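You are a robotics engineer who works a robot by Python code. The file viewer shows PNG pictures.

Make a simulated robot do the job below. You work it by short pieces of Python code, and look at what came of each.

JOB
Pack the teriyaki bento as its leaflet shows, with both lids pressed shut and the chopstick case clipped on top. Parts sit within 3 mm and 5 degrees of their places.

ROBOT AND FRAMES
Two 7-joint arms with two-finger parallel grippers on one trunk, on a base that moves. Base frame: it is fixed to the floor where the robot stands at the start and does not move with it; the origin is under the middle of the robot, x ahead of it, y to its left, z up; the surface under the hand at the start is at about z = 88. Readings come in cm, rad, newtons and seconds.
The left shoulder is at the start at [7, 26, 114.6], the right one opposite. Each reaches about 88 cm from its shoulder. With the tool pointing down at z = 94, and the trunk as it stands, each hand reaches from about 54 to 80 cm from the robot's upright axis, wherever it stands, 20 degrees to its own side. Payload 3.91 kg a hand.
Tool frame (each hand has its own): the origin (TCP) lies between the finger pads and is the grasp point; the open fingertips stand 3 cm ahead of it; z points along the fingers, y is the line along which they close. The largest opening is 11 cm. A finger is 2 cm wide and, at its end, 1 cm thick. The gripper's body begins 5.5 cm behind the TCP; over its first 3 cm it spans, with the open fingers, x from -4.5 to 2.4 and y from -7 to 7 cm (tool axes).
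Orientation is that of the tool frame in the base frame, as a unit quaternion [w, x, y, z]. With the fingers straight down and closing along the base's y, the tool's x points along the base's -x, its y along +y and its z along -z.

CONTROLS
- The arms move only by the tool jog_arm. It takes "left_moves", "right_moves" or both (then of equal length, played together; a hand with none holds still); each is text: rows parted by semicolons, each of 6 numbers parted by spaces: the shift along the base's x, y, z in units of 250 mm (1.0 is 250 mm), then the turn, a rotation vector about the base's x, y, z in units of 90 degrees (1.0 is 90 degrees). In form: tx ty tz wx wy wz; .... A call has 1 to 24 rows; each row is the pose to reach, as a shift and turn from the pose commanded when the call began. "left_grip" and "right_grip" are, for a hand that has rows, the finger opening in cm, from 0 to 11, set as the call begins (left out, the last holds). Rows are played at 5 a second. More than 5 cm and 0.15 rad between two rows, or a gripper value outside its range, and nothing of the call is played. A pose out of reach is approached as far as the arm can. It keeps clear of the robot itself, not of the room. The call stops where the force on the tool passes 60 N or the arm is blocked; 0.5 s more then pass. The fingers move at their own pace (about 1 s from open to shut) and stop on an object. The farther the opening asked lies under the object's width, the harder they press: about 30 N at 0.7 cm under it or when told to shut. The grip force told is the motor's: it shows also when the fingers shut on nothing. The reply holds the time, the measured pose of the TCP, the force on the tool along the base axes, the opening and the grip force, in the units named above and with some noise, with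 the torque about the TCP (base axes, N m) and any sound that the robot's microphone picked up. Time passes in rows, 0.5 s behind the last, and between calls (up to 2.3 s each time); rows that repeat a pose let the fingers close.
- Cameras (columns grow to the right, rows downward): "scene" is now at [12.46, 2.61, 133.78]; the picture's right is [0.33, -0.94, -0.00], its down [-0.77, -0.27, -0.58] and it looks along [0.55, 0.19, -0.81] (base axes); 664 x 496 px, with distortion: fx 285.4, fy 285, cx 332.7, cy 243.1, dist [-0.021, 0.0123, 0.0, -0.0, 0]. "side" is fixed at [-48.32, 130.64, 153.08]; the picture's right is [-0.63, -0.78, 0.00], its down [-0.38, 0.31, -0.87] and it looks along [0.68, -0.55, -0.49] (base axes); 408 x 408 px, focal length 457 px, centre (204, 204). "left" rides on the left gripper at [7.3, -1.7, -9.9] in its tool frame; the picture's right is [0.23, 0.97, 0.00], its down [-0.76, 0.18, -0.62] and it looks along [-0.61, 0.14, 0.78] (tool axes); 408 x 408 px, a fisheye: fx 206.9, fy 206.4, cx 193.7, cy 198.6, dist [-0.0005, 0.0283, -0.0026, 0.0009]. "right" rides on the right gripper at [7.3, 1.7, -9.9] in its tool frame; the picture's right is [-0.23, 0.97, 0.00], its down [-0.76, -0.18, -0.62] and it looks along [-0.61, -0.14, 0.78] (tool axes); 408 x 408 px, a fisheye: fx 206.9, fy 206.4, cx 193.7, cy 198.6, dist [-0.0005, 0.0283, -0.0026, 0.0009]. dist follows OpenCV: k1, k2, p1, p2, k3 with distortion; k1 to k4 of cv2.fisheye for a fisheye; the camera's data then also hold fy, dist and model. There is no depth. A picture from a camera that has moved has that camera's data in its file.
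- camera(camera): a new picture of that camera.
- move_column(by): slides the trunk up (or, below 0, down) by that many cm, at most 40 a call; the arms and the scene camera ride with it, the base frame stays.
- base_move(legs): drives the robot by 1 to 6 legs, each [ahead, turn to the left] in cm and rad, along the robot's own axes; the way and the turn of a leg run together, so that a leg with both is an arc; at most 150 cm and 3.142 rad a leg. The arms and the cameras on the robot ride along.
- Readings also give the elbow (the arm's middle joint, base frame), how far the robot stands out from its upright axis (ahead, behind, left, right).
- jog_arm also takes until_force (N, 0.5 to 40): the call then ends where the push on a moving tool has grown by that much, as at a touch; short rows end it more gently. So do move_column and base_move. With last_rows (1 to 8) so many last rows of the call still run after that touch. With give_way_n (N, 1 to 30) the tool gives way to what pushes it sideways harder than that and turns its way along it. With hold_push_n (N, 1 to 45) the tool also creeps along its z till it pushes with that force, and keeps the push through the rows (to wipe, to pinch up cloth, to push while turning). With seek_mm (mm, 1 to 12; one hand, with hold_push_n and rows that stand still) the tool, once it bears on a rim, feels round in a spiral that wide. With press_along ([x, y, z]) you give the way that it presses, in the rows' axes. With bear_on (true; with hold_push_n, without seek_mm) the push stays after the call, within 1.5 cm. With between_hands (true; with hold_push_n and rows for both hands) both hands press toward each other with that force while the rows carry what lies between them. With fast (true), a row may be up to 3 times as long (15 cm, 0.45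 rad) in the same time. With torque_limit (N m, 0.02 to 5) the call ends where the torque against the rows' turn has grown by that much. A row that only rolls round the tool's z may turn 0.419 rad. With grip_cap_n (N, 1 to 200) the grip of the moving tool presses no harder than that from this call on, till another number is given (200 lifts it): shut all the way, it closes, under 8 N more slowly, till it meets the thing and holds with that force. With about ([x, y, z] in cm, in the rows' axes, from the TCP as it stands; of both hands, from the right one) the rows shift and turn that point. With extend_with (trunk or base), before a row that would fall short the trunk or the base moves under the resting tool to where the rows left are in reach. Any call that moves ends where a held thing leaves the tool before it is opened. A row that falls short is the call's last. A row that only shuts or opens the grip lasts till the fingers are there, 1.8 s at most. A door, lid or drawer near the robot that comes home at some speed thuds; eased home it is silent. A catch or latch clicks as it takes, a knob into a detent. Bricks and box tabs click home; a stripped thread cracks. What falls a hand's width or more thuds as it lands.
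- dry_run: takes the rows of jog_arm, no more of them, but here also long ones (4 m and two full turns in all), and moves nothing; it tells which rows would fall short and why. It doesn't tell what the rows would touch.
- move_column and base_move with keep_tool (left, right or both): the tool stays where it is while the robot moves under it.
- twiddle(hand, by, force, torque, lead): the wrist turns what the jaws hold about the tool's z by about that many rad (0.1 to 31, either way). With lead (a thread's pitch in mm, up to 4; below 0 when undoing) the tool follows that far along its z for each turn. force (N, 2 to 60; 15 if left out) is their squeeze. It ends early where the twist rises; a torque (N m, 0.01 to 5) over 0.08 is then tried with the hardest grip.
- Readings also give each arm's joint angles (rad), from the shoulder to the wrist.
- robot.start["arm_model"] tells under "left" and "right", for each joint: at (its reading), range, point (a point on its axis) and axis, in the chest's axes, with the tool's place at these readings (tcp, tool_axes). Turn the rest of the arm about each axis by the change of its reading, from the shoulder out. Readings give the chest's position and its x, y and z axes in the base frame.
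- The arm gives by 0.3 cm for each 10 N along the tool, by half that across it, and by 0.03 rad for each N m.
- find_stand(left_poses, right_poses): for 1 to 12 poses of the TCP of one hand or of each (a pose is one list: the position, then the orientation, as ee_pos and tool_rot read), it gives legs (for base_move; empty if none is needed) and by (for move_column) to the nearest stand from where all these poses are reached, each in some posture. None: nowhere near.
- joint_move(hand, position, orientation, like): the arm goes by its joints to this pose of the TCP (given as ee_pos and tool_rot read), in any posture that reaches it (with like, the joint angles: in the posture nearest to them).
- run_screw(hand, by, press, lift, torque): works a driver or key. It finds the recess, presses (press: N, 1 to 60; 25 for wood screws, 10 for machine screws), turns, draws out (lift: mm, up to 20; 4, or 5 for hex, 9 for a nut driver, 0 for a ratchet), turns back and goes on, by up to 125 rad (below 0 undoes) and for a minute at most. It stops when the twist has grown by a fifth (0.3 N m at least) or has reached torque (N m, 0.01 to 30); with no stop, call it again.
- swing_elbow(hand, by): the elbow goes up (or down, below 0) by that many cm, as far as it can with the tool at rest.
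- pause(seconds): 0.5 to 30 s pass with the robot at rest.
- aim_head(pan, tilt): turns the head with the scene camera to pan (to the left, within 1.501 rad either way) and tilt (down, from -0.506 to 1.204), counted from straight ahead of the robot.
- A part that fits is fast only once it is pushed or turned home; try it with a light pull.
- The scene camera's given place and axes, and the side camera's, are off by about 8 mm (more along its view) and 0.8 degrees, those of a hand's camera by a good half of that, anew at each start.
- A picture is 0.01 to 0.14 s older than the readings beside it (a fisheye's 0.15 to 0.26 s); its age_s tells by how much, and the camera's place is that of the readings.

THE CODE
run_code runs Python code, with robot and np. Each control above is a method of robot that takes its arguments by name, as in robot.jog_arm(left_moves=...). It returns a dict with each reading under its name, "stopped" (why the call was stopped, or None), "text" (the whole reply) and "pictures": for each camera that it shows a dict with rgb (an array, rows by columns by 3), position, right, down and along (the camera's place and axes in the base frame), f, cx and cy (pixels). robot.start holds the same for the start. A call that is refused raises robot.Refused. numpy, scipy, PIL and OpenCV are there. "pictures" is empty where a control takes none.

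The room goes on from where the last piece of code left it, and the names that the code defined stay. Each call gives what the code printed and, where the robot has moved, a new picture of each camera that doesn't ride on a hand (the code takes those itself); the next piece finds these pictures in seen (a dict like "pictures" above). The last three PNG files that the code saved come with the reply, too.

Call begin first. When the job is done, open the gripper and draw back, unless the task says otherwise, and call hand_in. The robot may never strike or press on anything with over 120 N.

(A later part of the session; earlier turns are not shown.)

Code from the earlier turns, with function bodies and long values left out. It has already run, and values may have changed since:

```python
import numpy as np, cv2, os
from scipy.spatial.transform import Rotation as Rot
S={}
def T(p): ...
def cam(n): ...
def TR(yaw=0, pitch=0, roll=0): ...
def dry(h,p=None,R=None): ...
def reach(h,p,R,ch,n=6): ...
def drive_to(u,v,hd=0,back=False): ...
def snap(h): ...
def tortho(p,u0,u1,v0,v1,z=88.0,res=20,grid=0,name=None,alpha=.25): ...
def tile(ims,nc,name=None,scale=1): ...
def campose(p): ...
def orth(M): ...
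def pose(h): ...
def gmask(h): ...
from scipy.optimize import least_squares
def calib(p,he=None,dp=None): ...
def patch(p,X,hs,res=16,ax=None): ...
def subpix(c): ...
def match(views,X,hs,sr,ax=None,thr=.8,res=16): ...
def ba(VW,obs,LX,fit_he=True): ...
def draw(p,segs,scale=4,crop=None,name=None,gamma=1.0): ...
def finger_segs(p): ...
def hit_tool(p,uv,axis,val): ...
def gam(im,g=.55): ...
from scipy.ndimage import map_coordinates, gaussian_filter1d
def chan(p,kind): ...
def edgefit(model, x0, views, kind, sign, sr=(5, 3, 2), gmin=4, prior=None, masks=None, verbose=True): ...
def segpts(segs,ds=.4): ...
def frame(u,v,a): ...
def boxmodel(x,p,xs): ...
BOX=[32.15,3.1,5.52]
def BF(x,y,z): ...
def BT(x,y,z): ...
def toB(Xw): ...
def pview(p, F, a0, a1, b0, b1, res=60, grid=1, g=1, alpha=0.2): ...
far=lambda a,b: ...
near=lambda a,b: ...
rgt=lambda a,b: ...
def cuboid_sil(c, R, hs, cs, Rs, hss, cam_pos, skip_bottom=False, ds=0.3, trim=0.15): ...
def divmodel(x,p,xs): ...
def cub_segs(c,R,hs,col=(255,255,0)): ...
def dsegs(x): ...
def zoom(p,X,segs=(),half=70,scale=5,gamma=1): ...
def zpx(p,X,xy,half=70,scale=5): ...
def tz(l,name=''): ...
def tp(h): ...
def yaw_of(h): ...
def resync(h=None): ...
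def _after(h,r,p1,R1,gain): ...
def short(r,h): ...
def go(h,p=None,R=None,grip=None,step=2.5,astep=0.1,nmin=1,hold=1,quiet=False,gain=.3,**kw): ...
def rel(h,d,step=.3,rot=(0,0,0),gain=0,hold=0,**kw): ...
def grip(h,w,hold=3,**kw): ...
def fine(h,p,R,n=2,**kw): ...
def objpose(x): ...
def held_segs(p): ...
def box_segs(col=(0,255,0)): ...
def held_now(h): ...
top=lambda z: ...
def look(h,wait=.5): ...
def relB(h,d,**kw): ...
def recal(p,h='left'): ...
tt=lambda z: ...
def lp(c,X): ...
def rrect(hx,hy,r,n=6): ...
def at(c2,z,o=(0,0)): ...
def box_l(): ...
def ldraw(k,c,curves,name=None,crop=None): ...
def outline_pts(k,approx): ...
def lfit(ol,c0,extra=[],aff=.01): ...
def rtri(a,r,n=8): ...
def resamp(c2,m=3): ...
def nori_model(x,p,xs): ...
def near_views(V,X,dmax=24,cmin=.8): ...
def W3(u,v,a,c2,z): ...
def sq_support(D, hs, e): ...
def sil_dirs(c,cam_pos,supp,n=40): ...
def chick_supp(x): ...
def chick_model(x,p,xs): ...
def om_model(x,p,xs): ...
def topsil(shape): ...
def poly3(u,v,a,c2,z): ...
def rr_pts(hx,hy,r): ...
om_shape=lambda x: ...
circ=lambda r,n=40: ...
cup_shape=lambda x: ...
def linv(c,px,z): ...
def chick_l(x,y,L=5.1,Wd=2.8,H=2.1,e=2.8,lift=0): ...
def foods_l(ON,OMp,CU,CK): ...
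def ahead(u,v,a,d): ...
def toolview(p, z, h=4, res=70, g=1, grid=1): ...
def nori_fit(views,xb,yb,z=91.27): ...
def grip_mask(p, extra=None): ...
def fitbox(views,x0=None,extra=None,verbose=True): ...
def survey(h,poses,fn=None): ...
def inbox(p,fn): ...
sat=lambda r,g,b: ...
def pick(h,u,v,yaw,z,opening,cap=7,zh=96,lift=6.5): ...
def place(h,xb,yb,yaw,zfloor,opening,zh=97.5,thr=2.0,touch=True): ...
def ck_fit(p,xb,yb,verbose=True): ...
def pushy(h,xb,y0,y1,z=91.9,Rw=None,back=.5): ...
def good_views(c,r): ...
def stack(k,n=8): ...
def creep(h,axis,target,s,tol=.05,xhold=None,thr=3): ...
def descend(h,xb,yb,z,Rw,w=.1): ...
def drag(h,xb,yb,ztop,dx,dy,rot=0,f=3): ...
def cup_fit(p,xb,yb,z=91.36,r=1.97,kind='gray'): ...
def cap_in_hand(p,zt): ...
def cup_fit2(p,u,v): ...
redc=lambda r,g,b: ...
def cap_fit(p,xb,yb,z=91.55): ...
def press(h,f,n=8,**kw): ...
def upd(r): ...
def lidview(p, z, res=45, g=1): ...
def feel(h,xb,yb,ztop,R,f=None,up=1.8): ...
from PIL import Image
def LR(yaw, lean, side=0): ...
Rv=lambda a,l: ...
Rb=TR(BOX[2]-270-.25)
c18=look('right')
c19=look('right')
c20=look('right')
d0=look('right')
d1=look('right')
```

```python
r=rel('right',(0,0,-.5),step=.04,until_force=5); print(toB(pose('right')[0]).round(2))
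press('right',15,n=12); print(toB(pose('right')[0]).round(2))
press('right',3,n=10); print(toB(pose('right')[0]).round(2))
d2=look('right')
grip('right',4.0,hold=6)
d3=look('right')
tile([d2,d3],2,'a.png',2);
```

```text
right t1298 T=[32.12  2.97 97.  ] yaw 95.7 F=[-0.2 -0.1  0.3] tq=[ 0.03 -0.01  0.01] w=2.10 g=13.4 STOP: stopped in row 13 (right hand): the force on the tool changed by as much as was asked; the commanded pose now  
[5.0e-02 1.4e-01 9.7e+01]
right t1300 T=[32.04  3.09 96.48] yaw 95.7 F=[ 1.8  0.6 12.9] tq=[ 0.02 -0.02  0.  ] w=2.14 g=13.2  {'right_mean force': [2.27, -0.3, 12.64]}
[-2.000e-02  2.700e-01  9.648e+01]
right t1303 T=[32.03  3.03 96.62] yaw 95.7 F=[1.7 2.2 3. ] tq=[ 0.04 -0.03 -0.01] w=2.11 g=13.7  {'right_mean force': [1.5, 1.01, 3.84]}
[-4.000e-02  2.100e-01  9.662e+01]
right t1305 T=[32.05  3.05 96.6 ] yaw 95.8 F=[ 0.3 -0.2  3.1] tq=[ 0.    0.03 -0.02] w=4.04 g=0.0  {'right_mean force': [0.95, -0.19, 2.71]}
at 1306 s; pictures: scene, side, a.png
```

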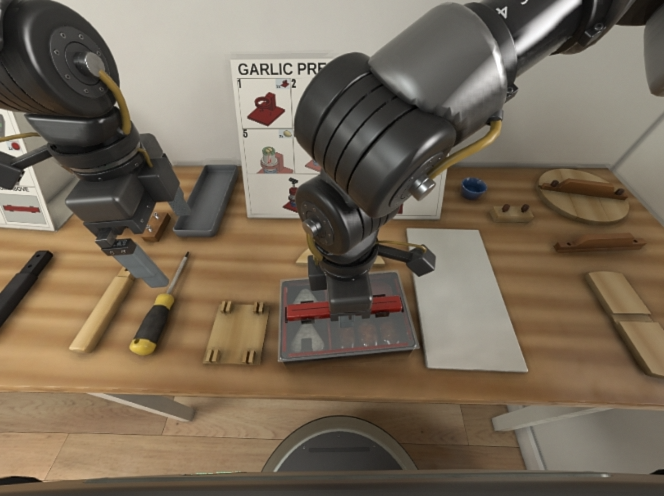

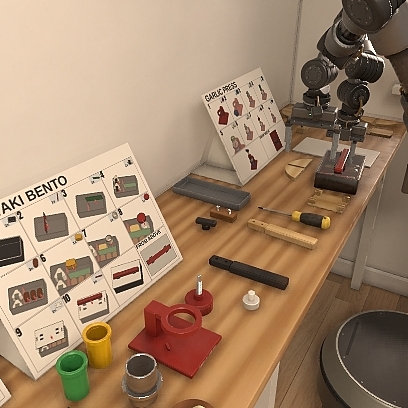

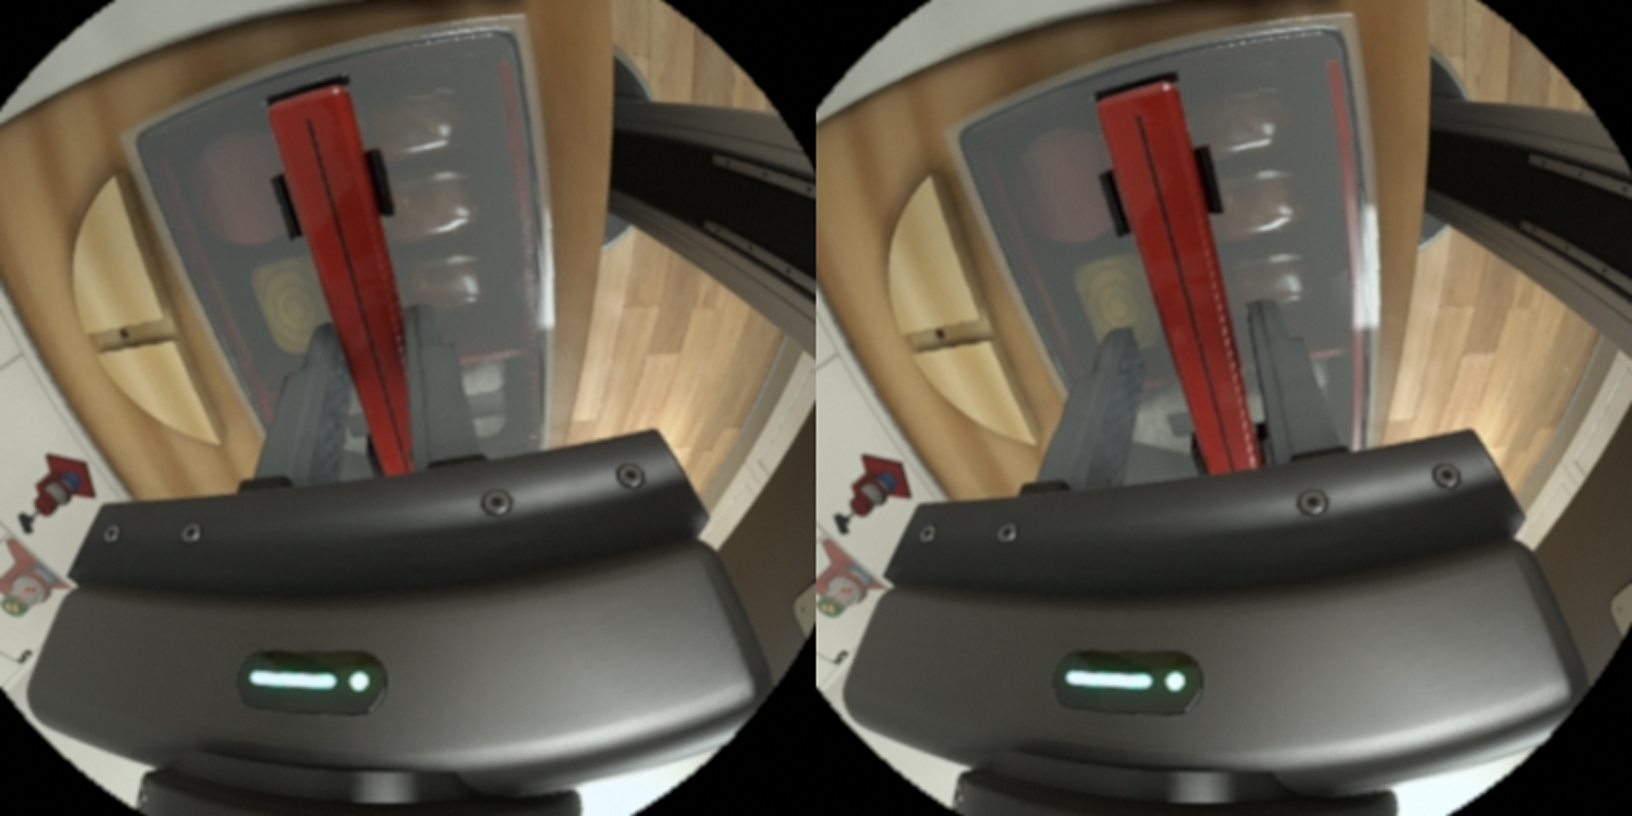

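```python
rel('right',(0,0,3.4),step=.5,quiet=True)
def g_(p): return p['rgb'].astype(np.float32).mean(2)
def flow(a,b,x,y,h=9):
    A=g_(a); B=g_(b)
    def f(s):
        yy,xx=np.mgrid[y-h:y+h+1,x-h:x+h+1]
        P=A[yy,xx]; Q=map_coordinates(B,[yy+s[1],xx+s[0]],order=3)
        P=(P-P.mean())/P.std(); Q=(Q-Q.mean())/Q.std()
        return (P-Q).ravel()
    return least_squares(f,[0.1,0.1],diff_step=None,x_scale=1).x.round(2)
pts={'lid corner far':(66,66),'lid corner near':(259,11),'case end':(138,54),'clip near':(192,104),'clip far':(146,114),'omelette':(138,140),'omelette2':(144,168),'chick1':(219,68),'chick2':(228,106),'chick3':(232,143),'wood tip':(108,216),'wood mid':(62,166),'wood top':(60,92)}
for k,(x,y) in pts.items(): print(k,flow(d0,d1,x,y,7),flow(d0,d2,x,y,7))
tile([cv2.resize(gam(p['rgb'][0:240,40:290],.7),None,fx=3.6,fy=3.6,interpolation=cv2.INTER_CUBIC) for p in (d0,d1)],2,'a.png');
```

```text
>> heard : snap
lid corner far [1.52 0.1 ] [-3.08  0.37]
lid corner near [-0.15  0.31] [ 0.96 -1.5 ]
case end [-0.09  0.04] [-1.75 -0.24]
clip near [-0.07 -0.01] [-0.35  0.87]
clip far [-0.04  0.  ] [-1.47  1.03]
omelette [ 0.59 -0.33] [-1.59  1.29]
omelette2 [ 0.7  -0.78] [-1.45  1.71]
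chick1 [-0.26  0.3 ] [-0.53  0.17]
chick2 [-0.39 -0.18] [-0.33  0.81]
chick3 [-0.13 -0.48] [-0.05  1.4 ]
wood tip [ 0.59 -0.92] [-1.3   1.46]
wood mid [ 0.8  -0.66] [-1.9   1.24]
wood top [1.07 0.1 ] [-2.62  0.86]
at 1308 s; pictures: scene, side, a.png
```

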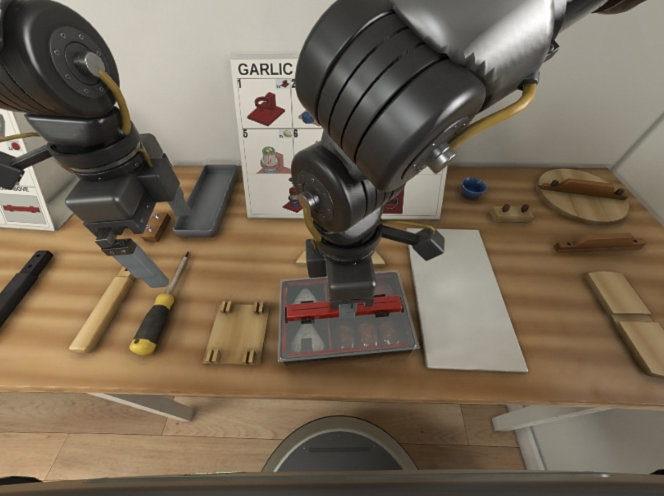

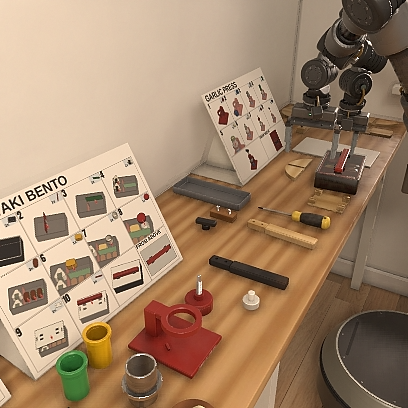

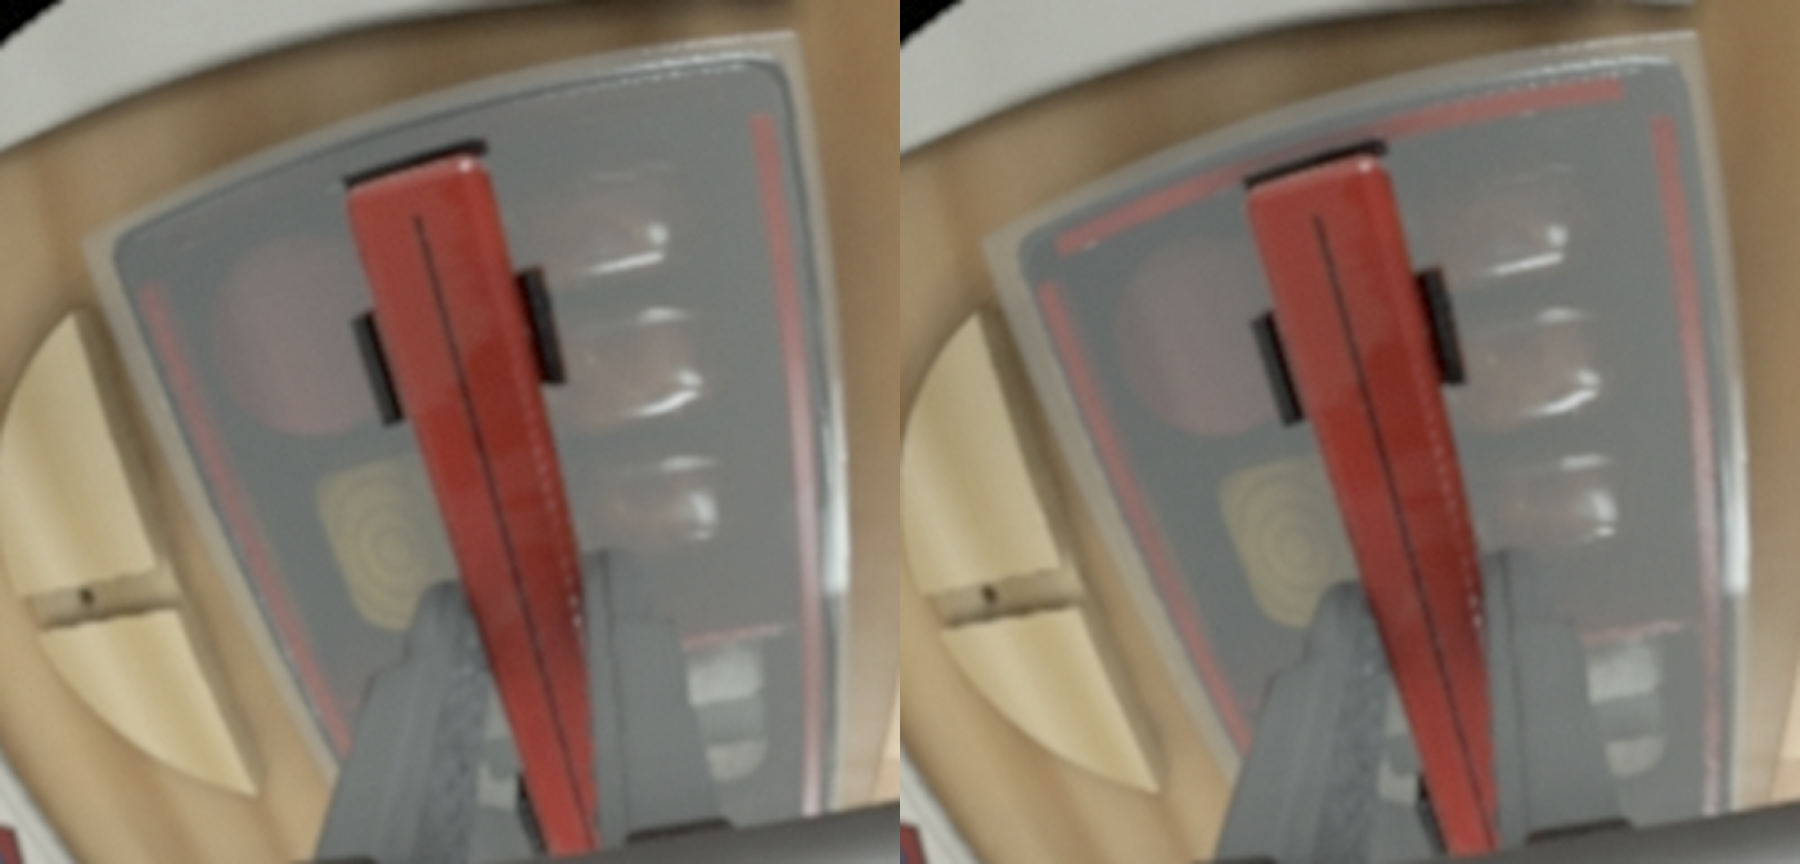

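```python
feel('right',0.05,0.1,95.15,Rb,f=30)
go('right',BT(0,-1,102),Rb,grip=11,step=1.5,hold=4)
d4=look('right')
tile([pview(c,top(91.0),10.5,-10.5,7,-7,res=60,g=.8) for c in (c20,d4)],1,'b.png');
bx=BF(1,0,0)-BF(0,0,0); by=BF(0,1,0)-BF(0,0,0)
def RL(side,fw=0,yaw=-90): return Rot.from_rotvec(by*np.radians(fw)).as_matrix()@Rot.from_rotvec(bx*np.radians(side)).as_matrix()@TR(BOX[2]+yaw)
for s,f_ in ((-15,0),(-20,0),(-20,10),(-25,15)):
    print(s,f_,T(RL(s,f_)[:,2]).round(2),dry('left',BT(0,4,96.6),RL(s,f_)))
print(dry('right',BT(0,-8.5,96.8),RL(20,0,-270)))
```

```text
right t1312 T=[32.13  2.88 98.28] yaw 95.7 F=[ 0.   0.6 -0.1] tq=[0.02 0.01 0.01] w=0.00 g=22.1 STOP: stopped in row 7 (right hand): the force on the tool changed by as much as was asked; the commanded pose now l 
right t1315 T=[32.1   2.92 98.21] yaw 95.6 F=[ 3.4 -2.3 27.5] tq=[-0.06 -0.01  0.05] w=0.00 g=22.1  {'right_mean force': [3.13, -2.76, 26.98]}
right t1317 T=[32.01  2.88 98.24] yaw 95.7 F=[-0.3 -0.2  0.1] tq=[ 0.    0.01 -0.01] w=0.00 g=21.7  {'right_mean force': [2.0, -0.8, 5.19]}
after press 95.24
felt 0.05 0.1 95.28
right t1319 T=[ 32.2    1.76 101.89] yaw 96.0 F=[-0.1  1.2  0.9] tq=[ 0.01  0.02 -0.02] w=10.99 g=0.0  {'right_mean force': [-0.14, -0.15, 0.1]}
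-15 0 [ 0.03 -0.26 -0.97] every row is in reach
-20 0 [ 0.04 -0.34 -0.94] every row is in reach
-20 10 [-0.13 -0.36 -0.93] every row is in reach
-25 15 [-0.19 -0.44 -0.88] every row is in reach
every row is in reach
at 1320 s; pictures: scene, side, b.png
```

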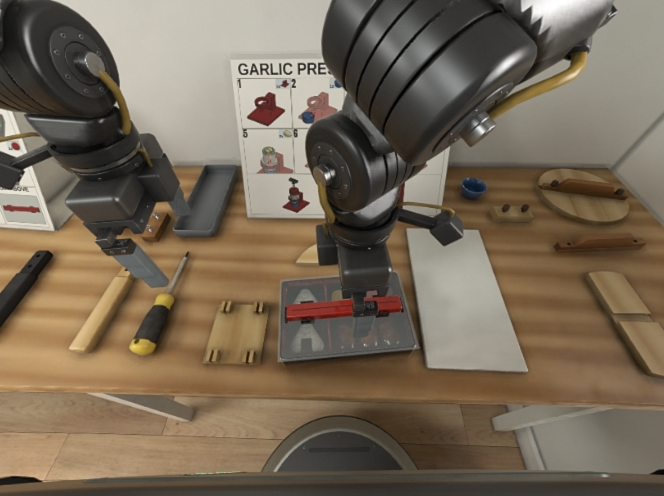

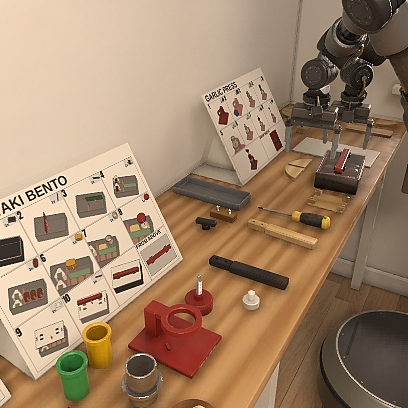

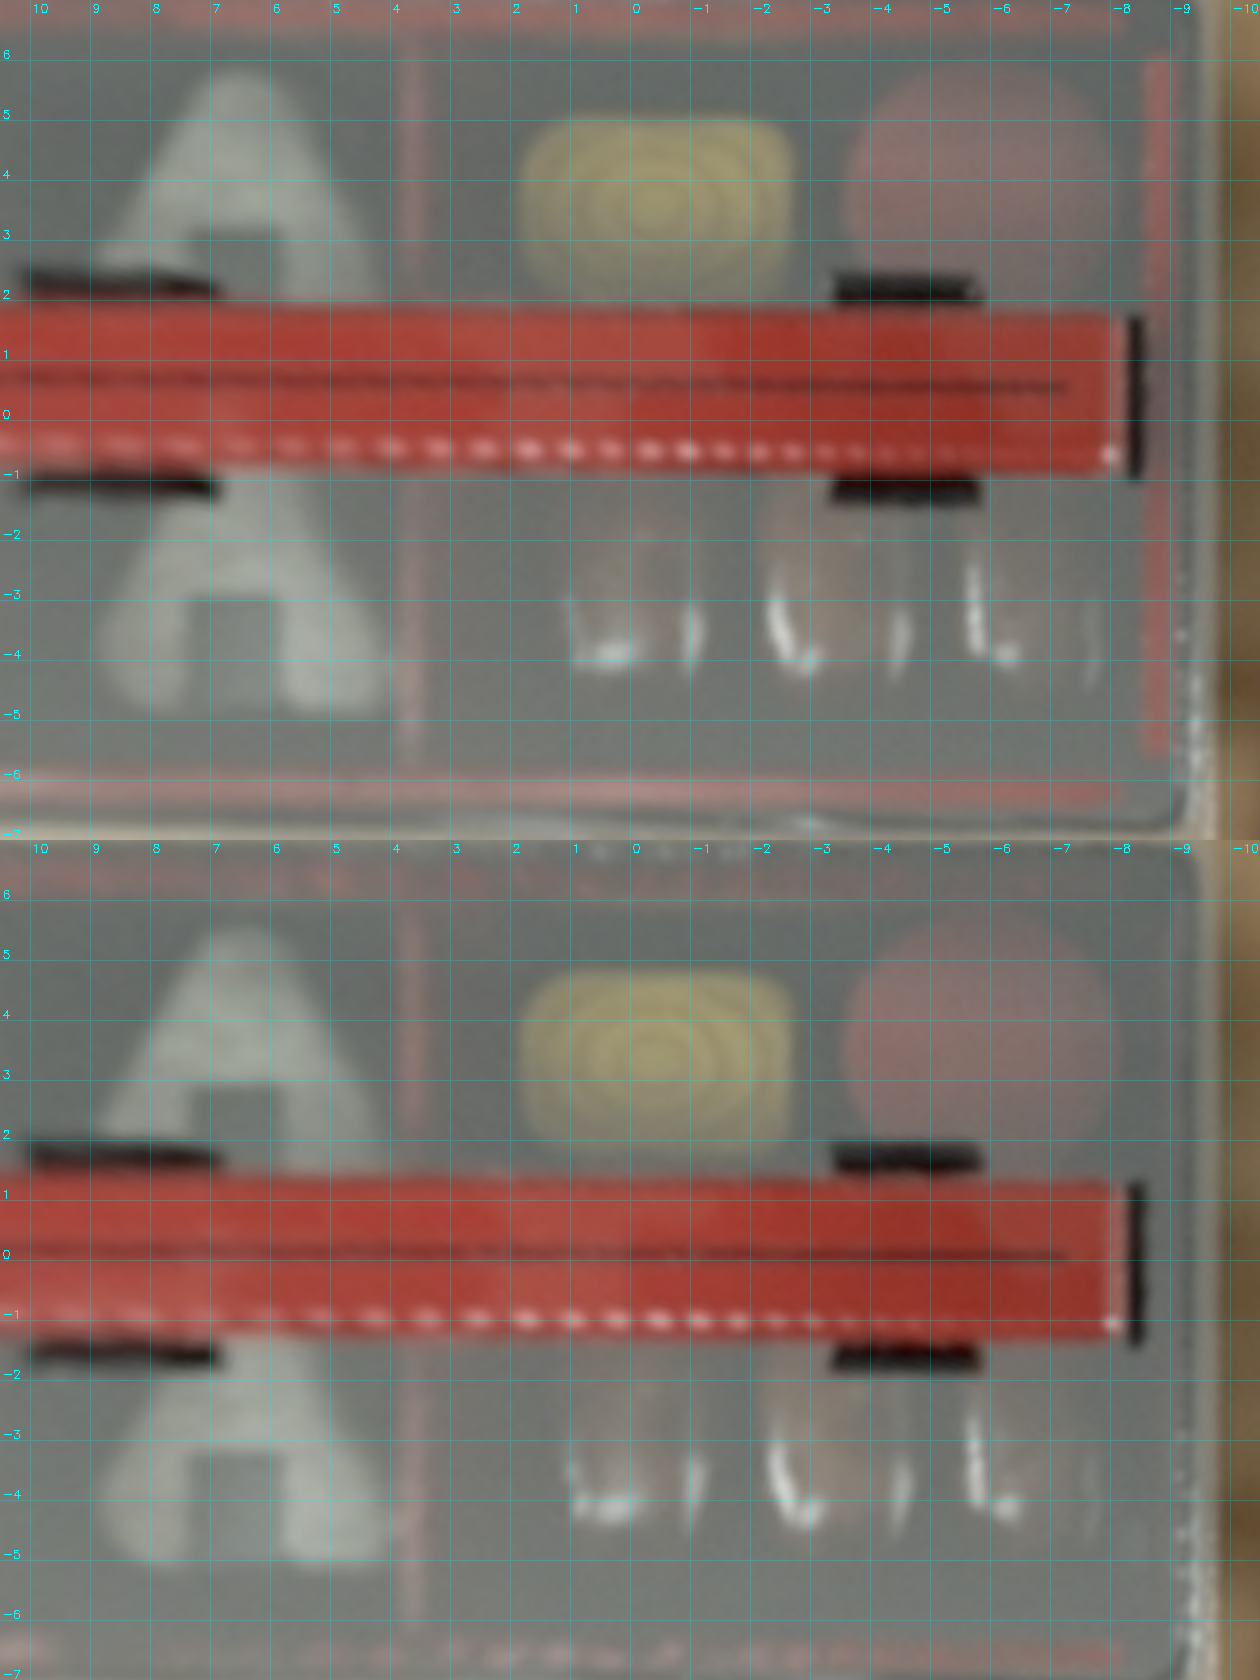

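```python
tile([pview(d4,top(95.15),10.5,-10.5,3,-3,res=80,g=.8),pview(d4,top(94.5),10.5,-10.5,3,-3,res=80,g=.8)],1,'b.png');
go('right',BT(-0.3,-9.0,102),RL(18,0,-270),grip=4,step=1.5,hold=2)
print(dry('right',BT(-0.3,-8.5,96.8),RL(18,0,-270)))
print(dry('left',BT(-0.3,3.8,102),RL(-22,0)))
print(T(np.array(S['right_elbow'])),T(np.array(S['left_elbow'])))
```

```text
right t1322 T=[ 32.85  -6.08 101.88] yaw 96.1 F=[-0.2 -1.   0.6] tq=[-0.   -0.01 -0.01] w=4.01 g=0.0  {'right_mean force': [0.12, -0.24, -0.24]}
every row is in reach
every row is in reach
[ 37.19317712 -37.49289767 132.04      ] [ 22.08600163  43.71995691 145.58      ]
at 1322 s; pictures: scene, side, b.png
```

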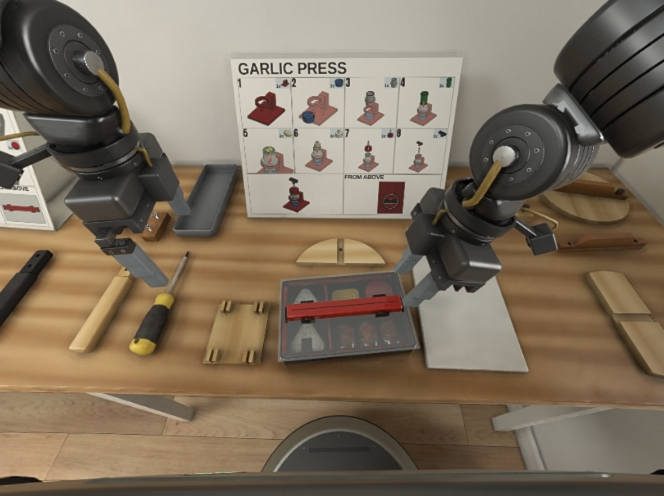

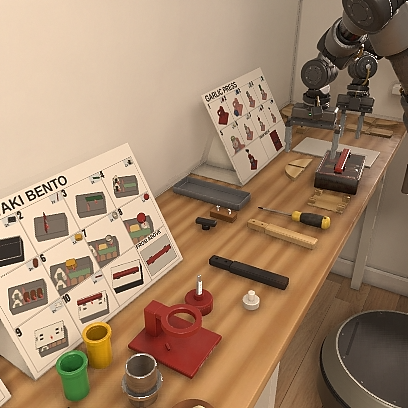

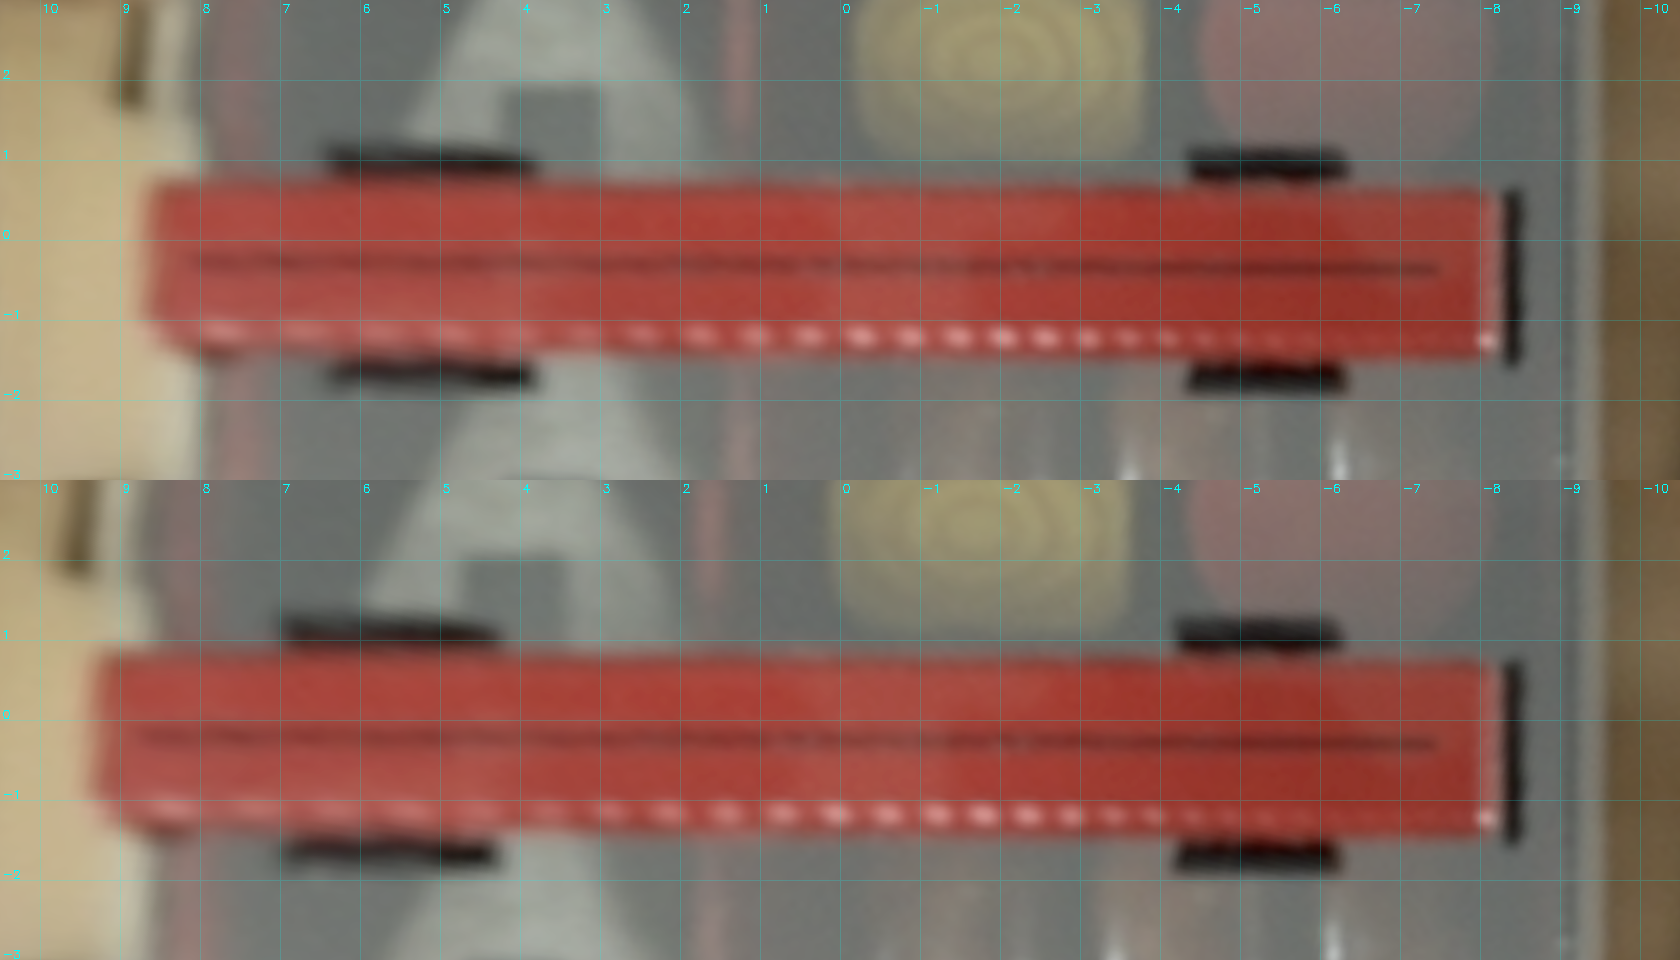

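```python
XC,YC,AC=-0.31,0.2,-0.4
Rl_=RL(-22,0,-90+AC); Rr_=RL(20,0,-270+AC)
zl=Rl_[:,2]; zr=Rr_[:,2]
def tipto(x,y,z,R): return T(BF(x,y,z)-3*R[:,2])
go('left',[38,17,106],RL(-10,0),step=1.5,quiet=True,grip=6)
go('left',tipto(XC,4.0,99,Rl_),Rl_,step=1.2,hold=2)
print(dry('left',tipto(XC,4.0,93.9,Rl_),Rl_))
r=go('left',tipto(XC,4.0,94.6,Rl_),Rl_,step=.5,hold=2,gain=.6,until_force=3)
print(dry('right',tipto(XC,-2.6,94.1,Rr_),Rr_))
l3=look('left')
tile([l3],1,'a.png',2.5);
```

```text
left t1326 T=[ 31.43   7.95 101.73] yaw -84.2 F=[-0.1  0.  -0.1] tq=[ 0.02 -0.01  0.02] w=5.95 g=0.0  {'left_mean force': [-0.11, 0.09, 0.2]}
every row is in reach
left t1329 T=[31.35  7.77 97.41] yaw -84.4 F=[0.5 0.4 0.2] tq=[0.02 0.   0.02] w=5.95 g=0.0  {'left_mean force': [0.76, 0.02, -0.32]}
every row is in reach
at 1329 s; pictures: scene, side, a.png
```

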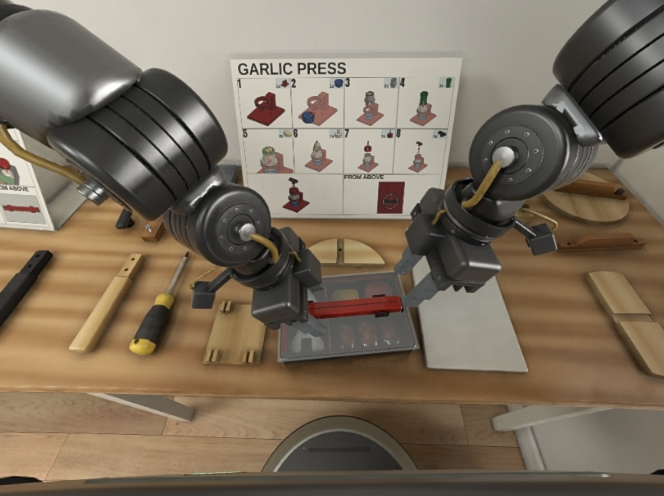

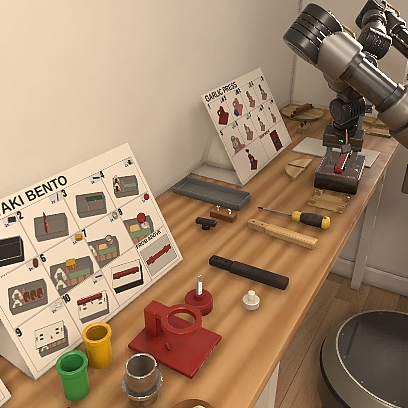

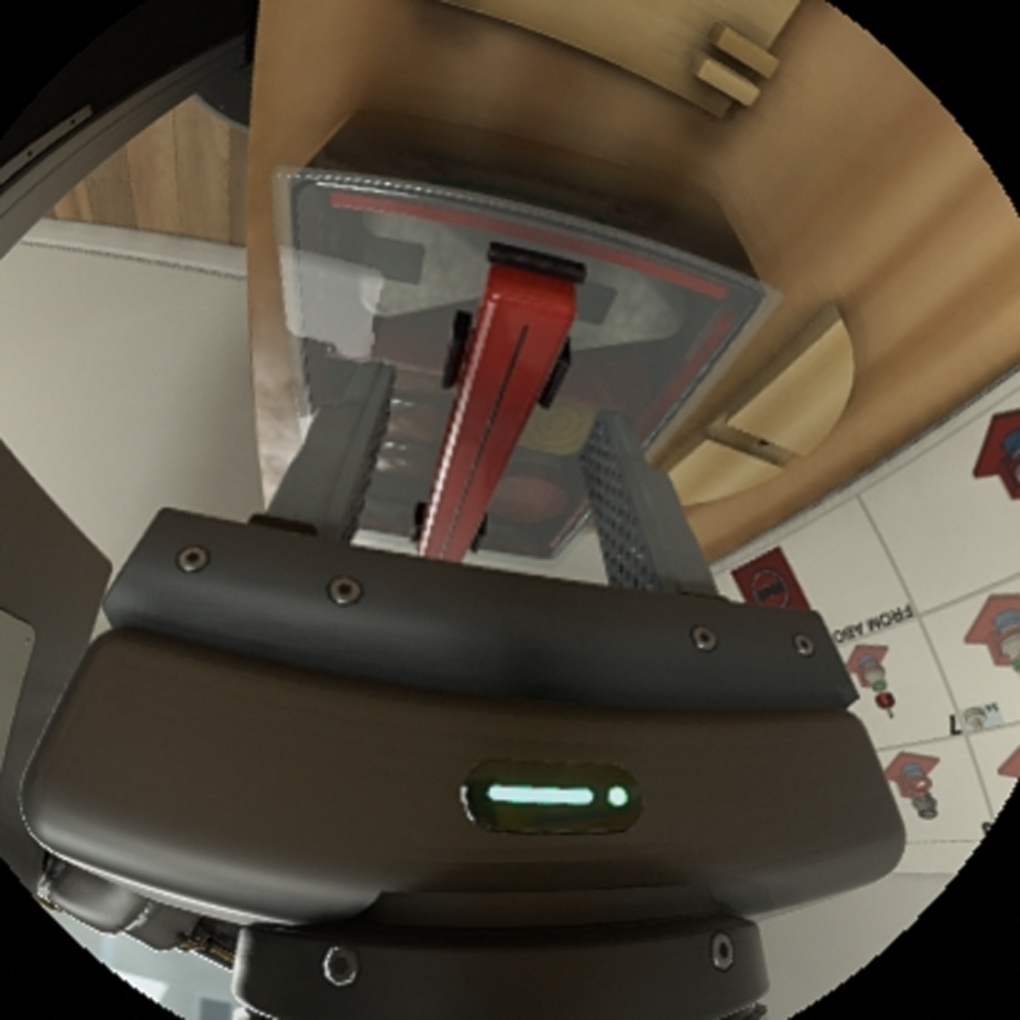

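```python
r=go('right',tipto(XC,-2.3,97,Rr_),Rr_,step=.6,hold=2,gain=.6,until_force=3)
if not r['stopped']:
    r=go('right',tipto(XC,-2.3,94.25,Rr_),Rr_,step=.25,hold=2,gain=.6,until_force=3)
d5=look('right'); l4=look('left')
tile([l4,d5],2,'a.png',2);
p=cam('scene'); Image.fromarray(p['rgb'][150:400,200:520]).resize((1280,1000),Image.LANCZOS).save('b.png')
```

```text
right t1332 T=[32.26 -0.55 99.83] yaw 96.1 F=[0.7 0.6 0.1] tq=[-0.03 -0.02  0.  ] w=4.01 g=0.1  {'right_mean force': [-0.11, -0.06, 0.0]}
right t1335 T=[32.1  -0.43 97.05] yaw 95.5 F=[-0.7  0.9 -0.1] tq=[-0.03 -0.01 -0.01] w=4.01 g=0.0  {'right_mean force': [-0.15, -0.02, -0.04]}
at 1336 s; pictures: scene, side, a.png, b.png
```

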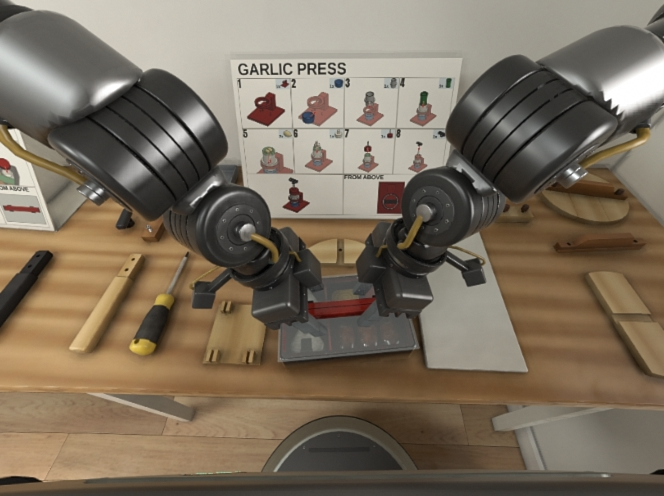

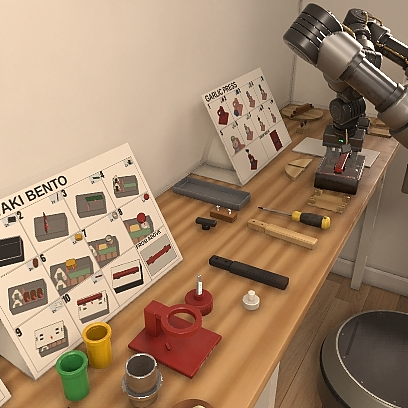

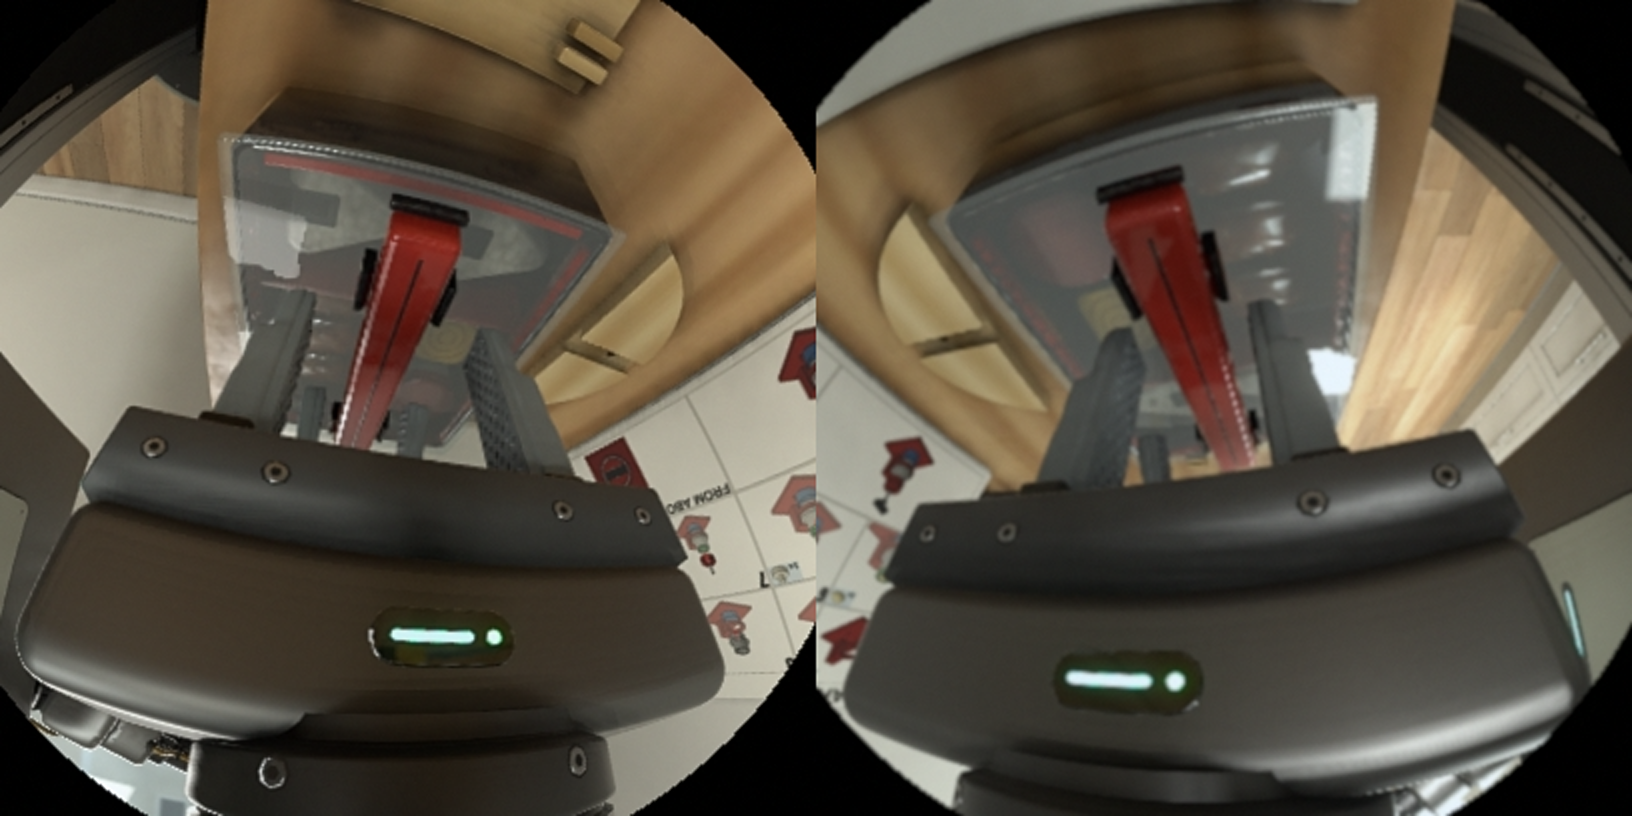

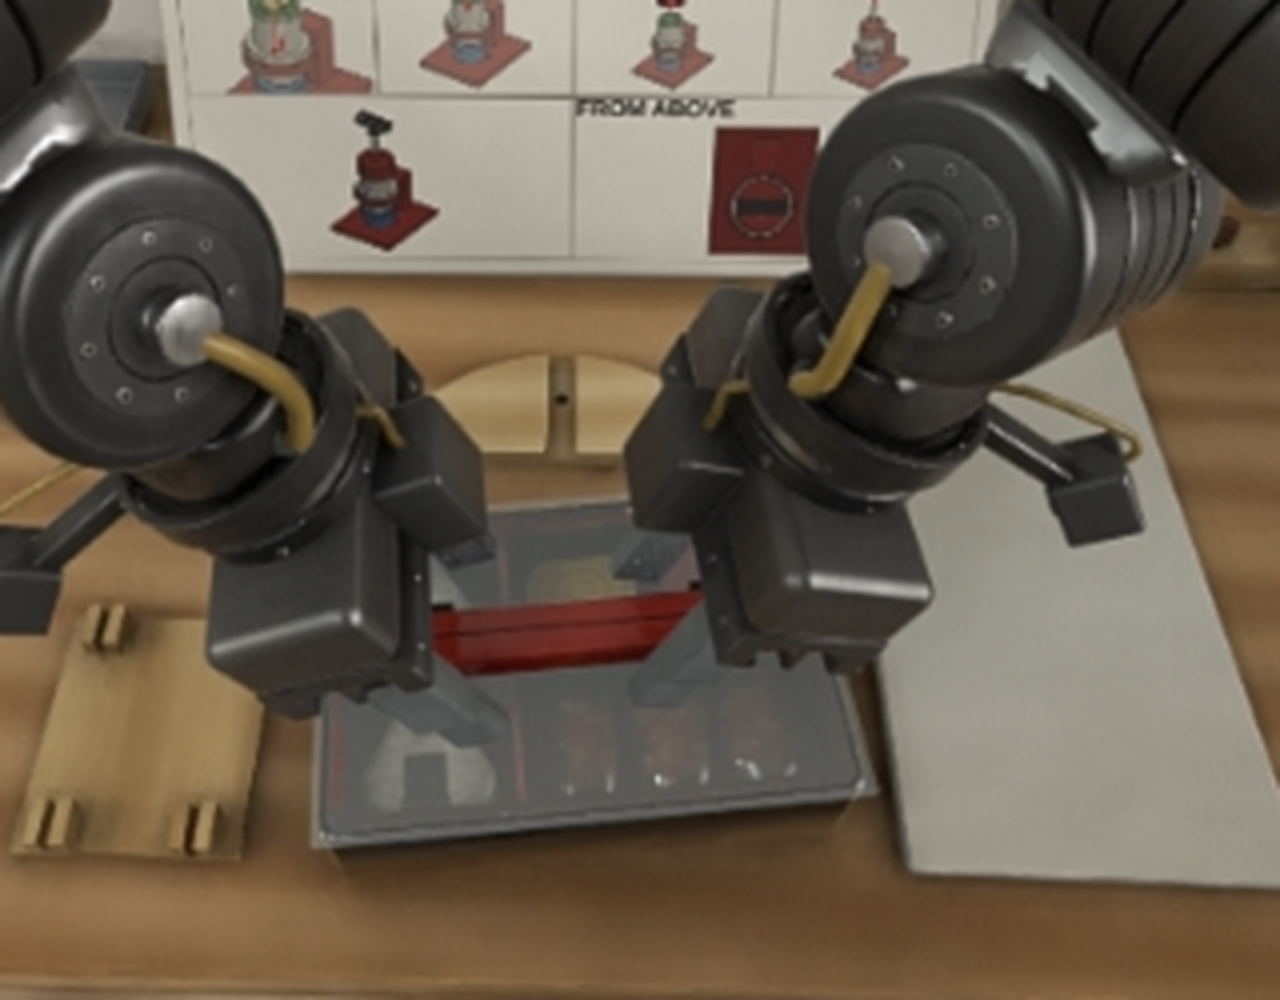

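```python
go('left',tipto(XC,3.0,94.4,Rl_),Rl_,step=.3,hold=1,gain=.5,until_force=3)
grip('right',0,hold=10,grip_cap_n=30)
pseat=pose('right'); print(toB(pseat[0]).round(2))
rel('left',(0,0,-.9),step=.06,until_force=2.5)
r=press('left',28,n=14,press_along=[0,0,-1],bear_on=True)
d6=look('right'); print(S['left_mean force'],S['right_mean force']); pseat=pose('right'); print(toB(pseat[0]).round(2))
resync('right')
r=rel('right',(0,0,1.0),step=.05,until_force=14)
print(r['text'][:1500])
d7=look('right'); l5=look('left'); print(S['left_mean force'],S['right_mean force'],toB(pose('right')[0]).round(2))
tile([l5,d7],2,'a.png',2);
```

```text
left t1337 T=[31.32  6.95 97.2 ] yaw -84.4 F=[-0.9  0.  -0.5] tq=[-0.01 -0.03 -0.01] w=5.95 g=0.0  
right t1340 T=[32.06 -0.49 97.03] yaw 95.4 F=[-0.2 -0.8 -0.2] tq=[ 0.02 -0.04 -0.01] w=2.09 g=29.9  {'right_mean force': [0.31, -0.01, 0.19]}
[-0.38 -3.29 97.03]
left t1343 T=[31.45  6.92 96.85] yaw -84.4 F=[0.4 0.6 0.7] tq=[-0.01 -0.02 -0.02] w=5.95 g=0.2 STOP: stopped in row 11 (left hand): the force on the tool changed by as much as was asked; the commanded pose now l 
  >> left_still pressing with : 28
left t1346 T=[31.33  6.93 96.72] yaw -84.3 F=[ 1.8  2.2 28. ] tq=[-0.04  0.27 -0.06] w=5.88 g=0.0  {'left_mean force': [1.42, 2.22, 25.46], 'left_still pressing with': 28}
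  >> left_still pressing with : 28
[0.04, 3.07, 28.08] [2.52, 0.61, 0.16]
[-0.47 -3.31 96.95]
  >> left_still pressing with : 28
  >> heard : pop
right t1351 T=[31.9  -0.54 98.12] yaw 95.5 F=[-0.5  0.   0.2] tq=[ 0.    0.   -0.04] w=2.09 g=30.3  {'left_still pressing with': 28, 'heard': 'pop'}
t: 1351.3
left_ee_pos: [26.5, 18.1, 96.75]
left_tool_rot: [0.167, 0.507, 0.84, -0.1]
left_contact_force: [1.0, 3.0, 28.5]
left_still pressing with: 28
left_torque: [-0.14, 0.18, -0.03]
left_grip_width: 5.94
left_grasp_force: 0.1
left_joint angles: [2.185, 0.19, -2.032, 2.471, -0.609, -0.108, 2.265]
left_elbow: [21.43, 45.78, 135.36]
right_ee_pos: [29.77, 11.43, 98.18]
right_tool_rot: [-0.087, 0.842, -0.511, -0.15]
right_contact_force: [-0.5, -0.2, 0.2]
right_torque: [0.0, 0.0, -0.04]
right_grip_width: 2.09
right_grasp_force: 30.3
right_joint angles: [2.0, 0.326, -1.726, 2.449, -0.934, 0.08, 2.112]
right_elbow: [49.6, -13.42, 129.73]
right joints allow a turn about the tool's z of: [0.873, -5.061]
trunk travel left (down, up): [-65.7, 28.3]
robot x, y, heading: [-1.93, 3.0, 0.412]
stands out: [48.5, 28.4, 38.8, 42.6]
chest position: [-2.05, 2.62, 114.54]
chest axes: [[0.9173, 0.3982, 0.0011], [-0.3982, 0.9173, -0.0001], [-0.0011, -0.0003, 1.0]]
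head pan, tilt: [0.0, 0.899]
heard: pop
  >> left_still pressing with : 28
  >> left_still pressing with : 28
[0.42, 2.12, 27.51] [-0.08, 0.17, -0.59] [-0.54 -3.34 98.12]
at 1352 s; pictures: scene, side, a.png
```

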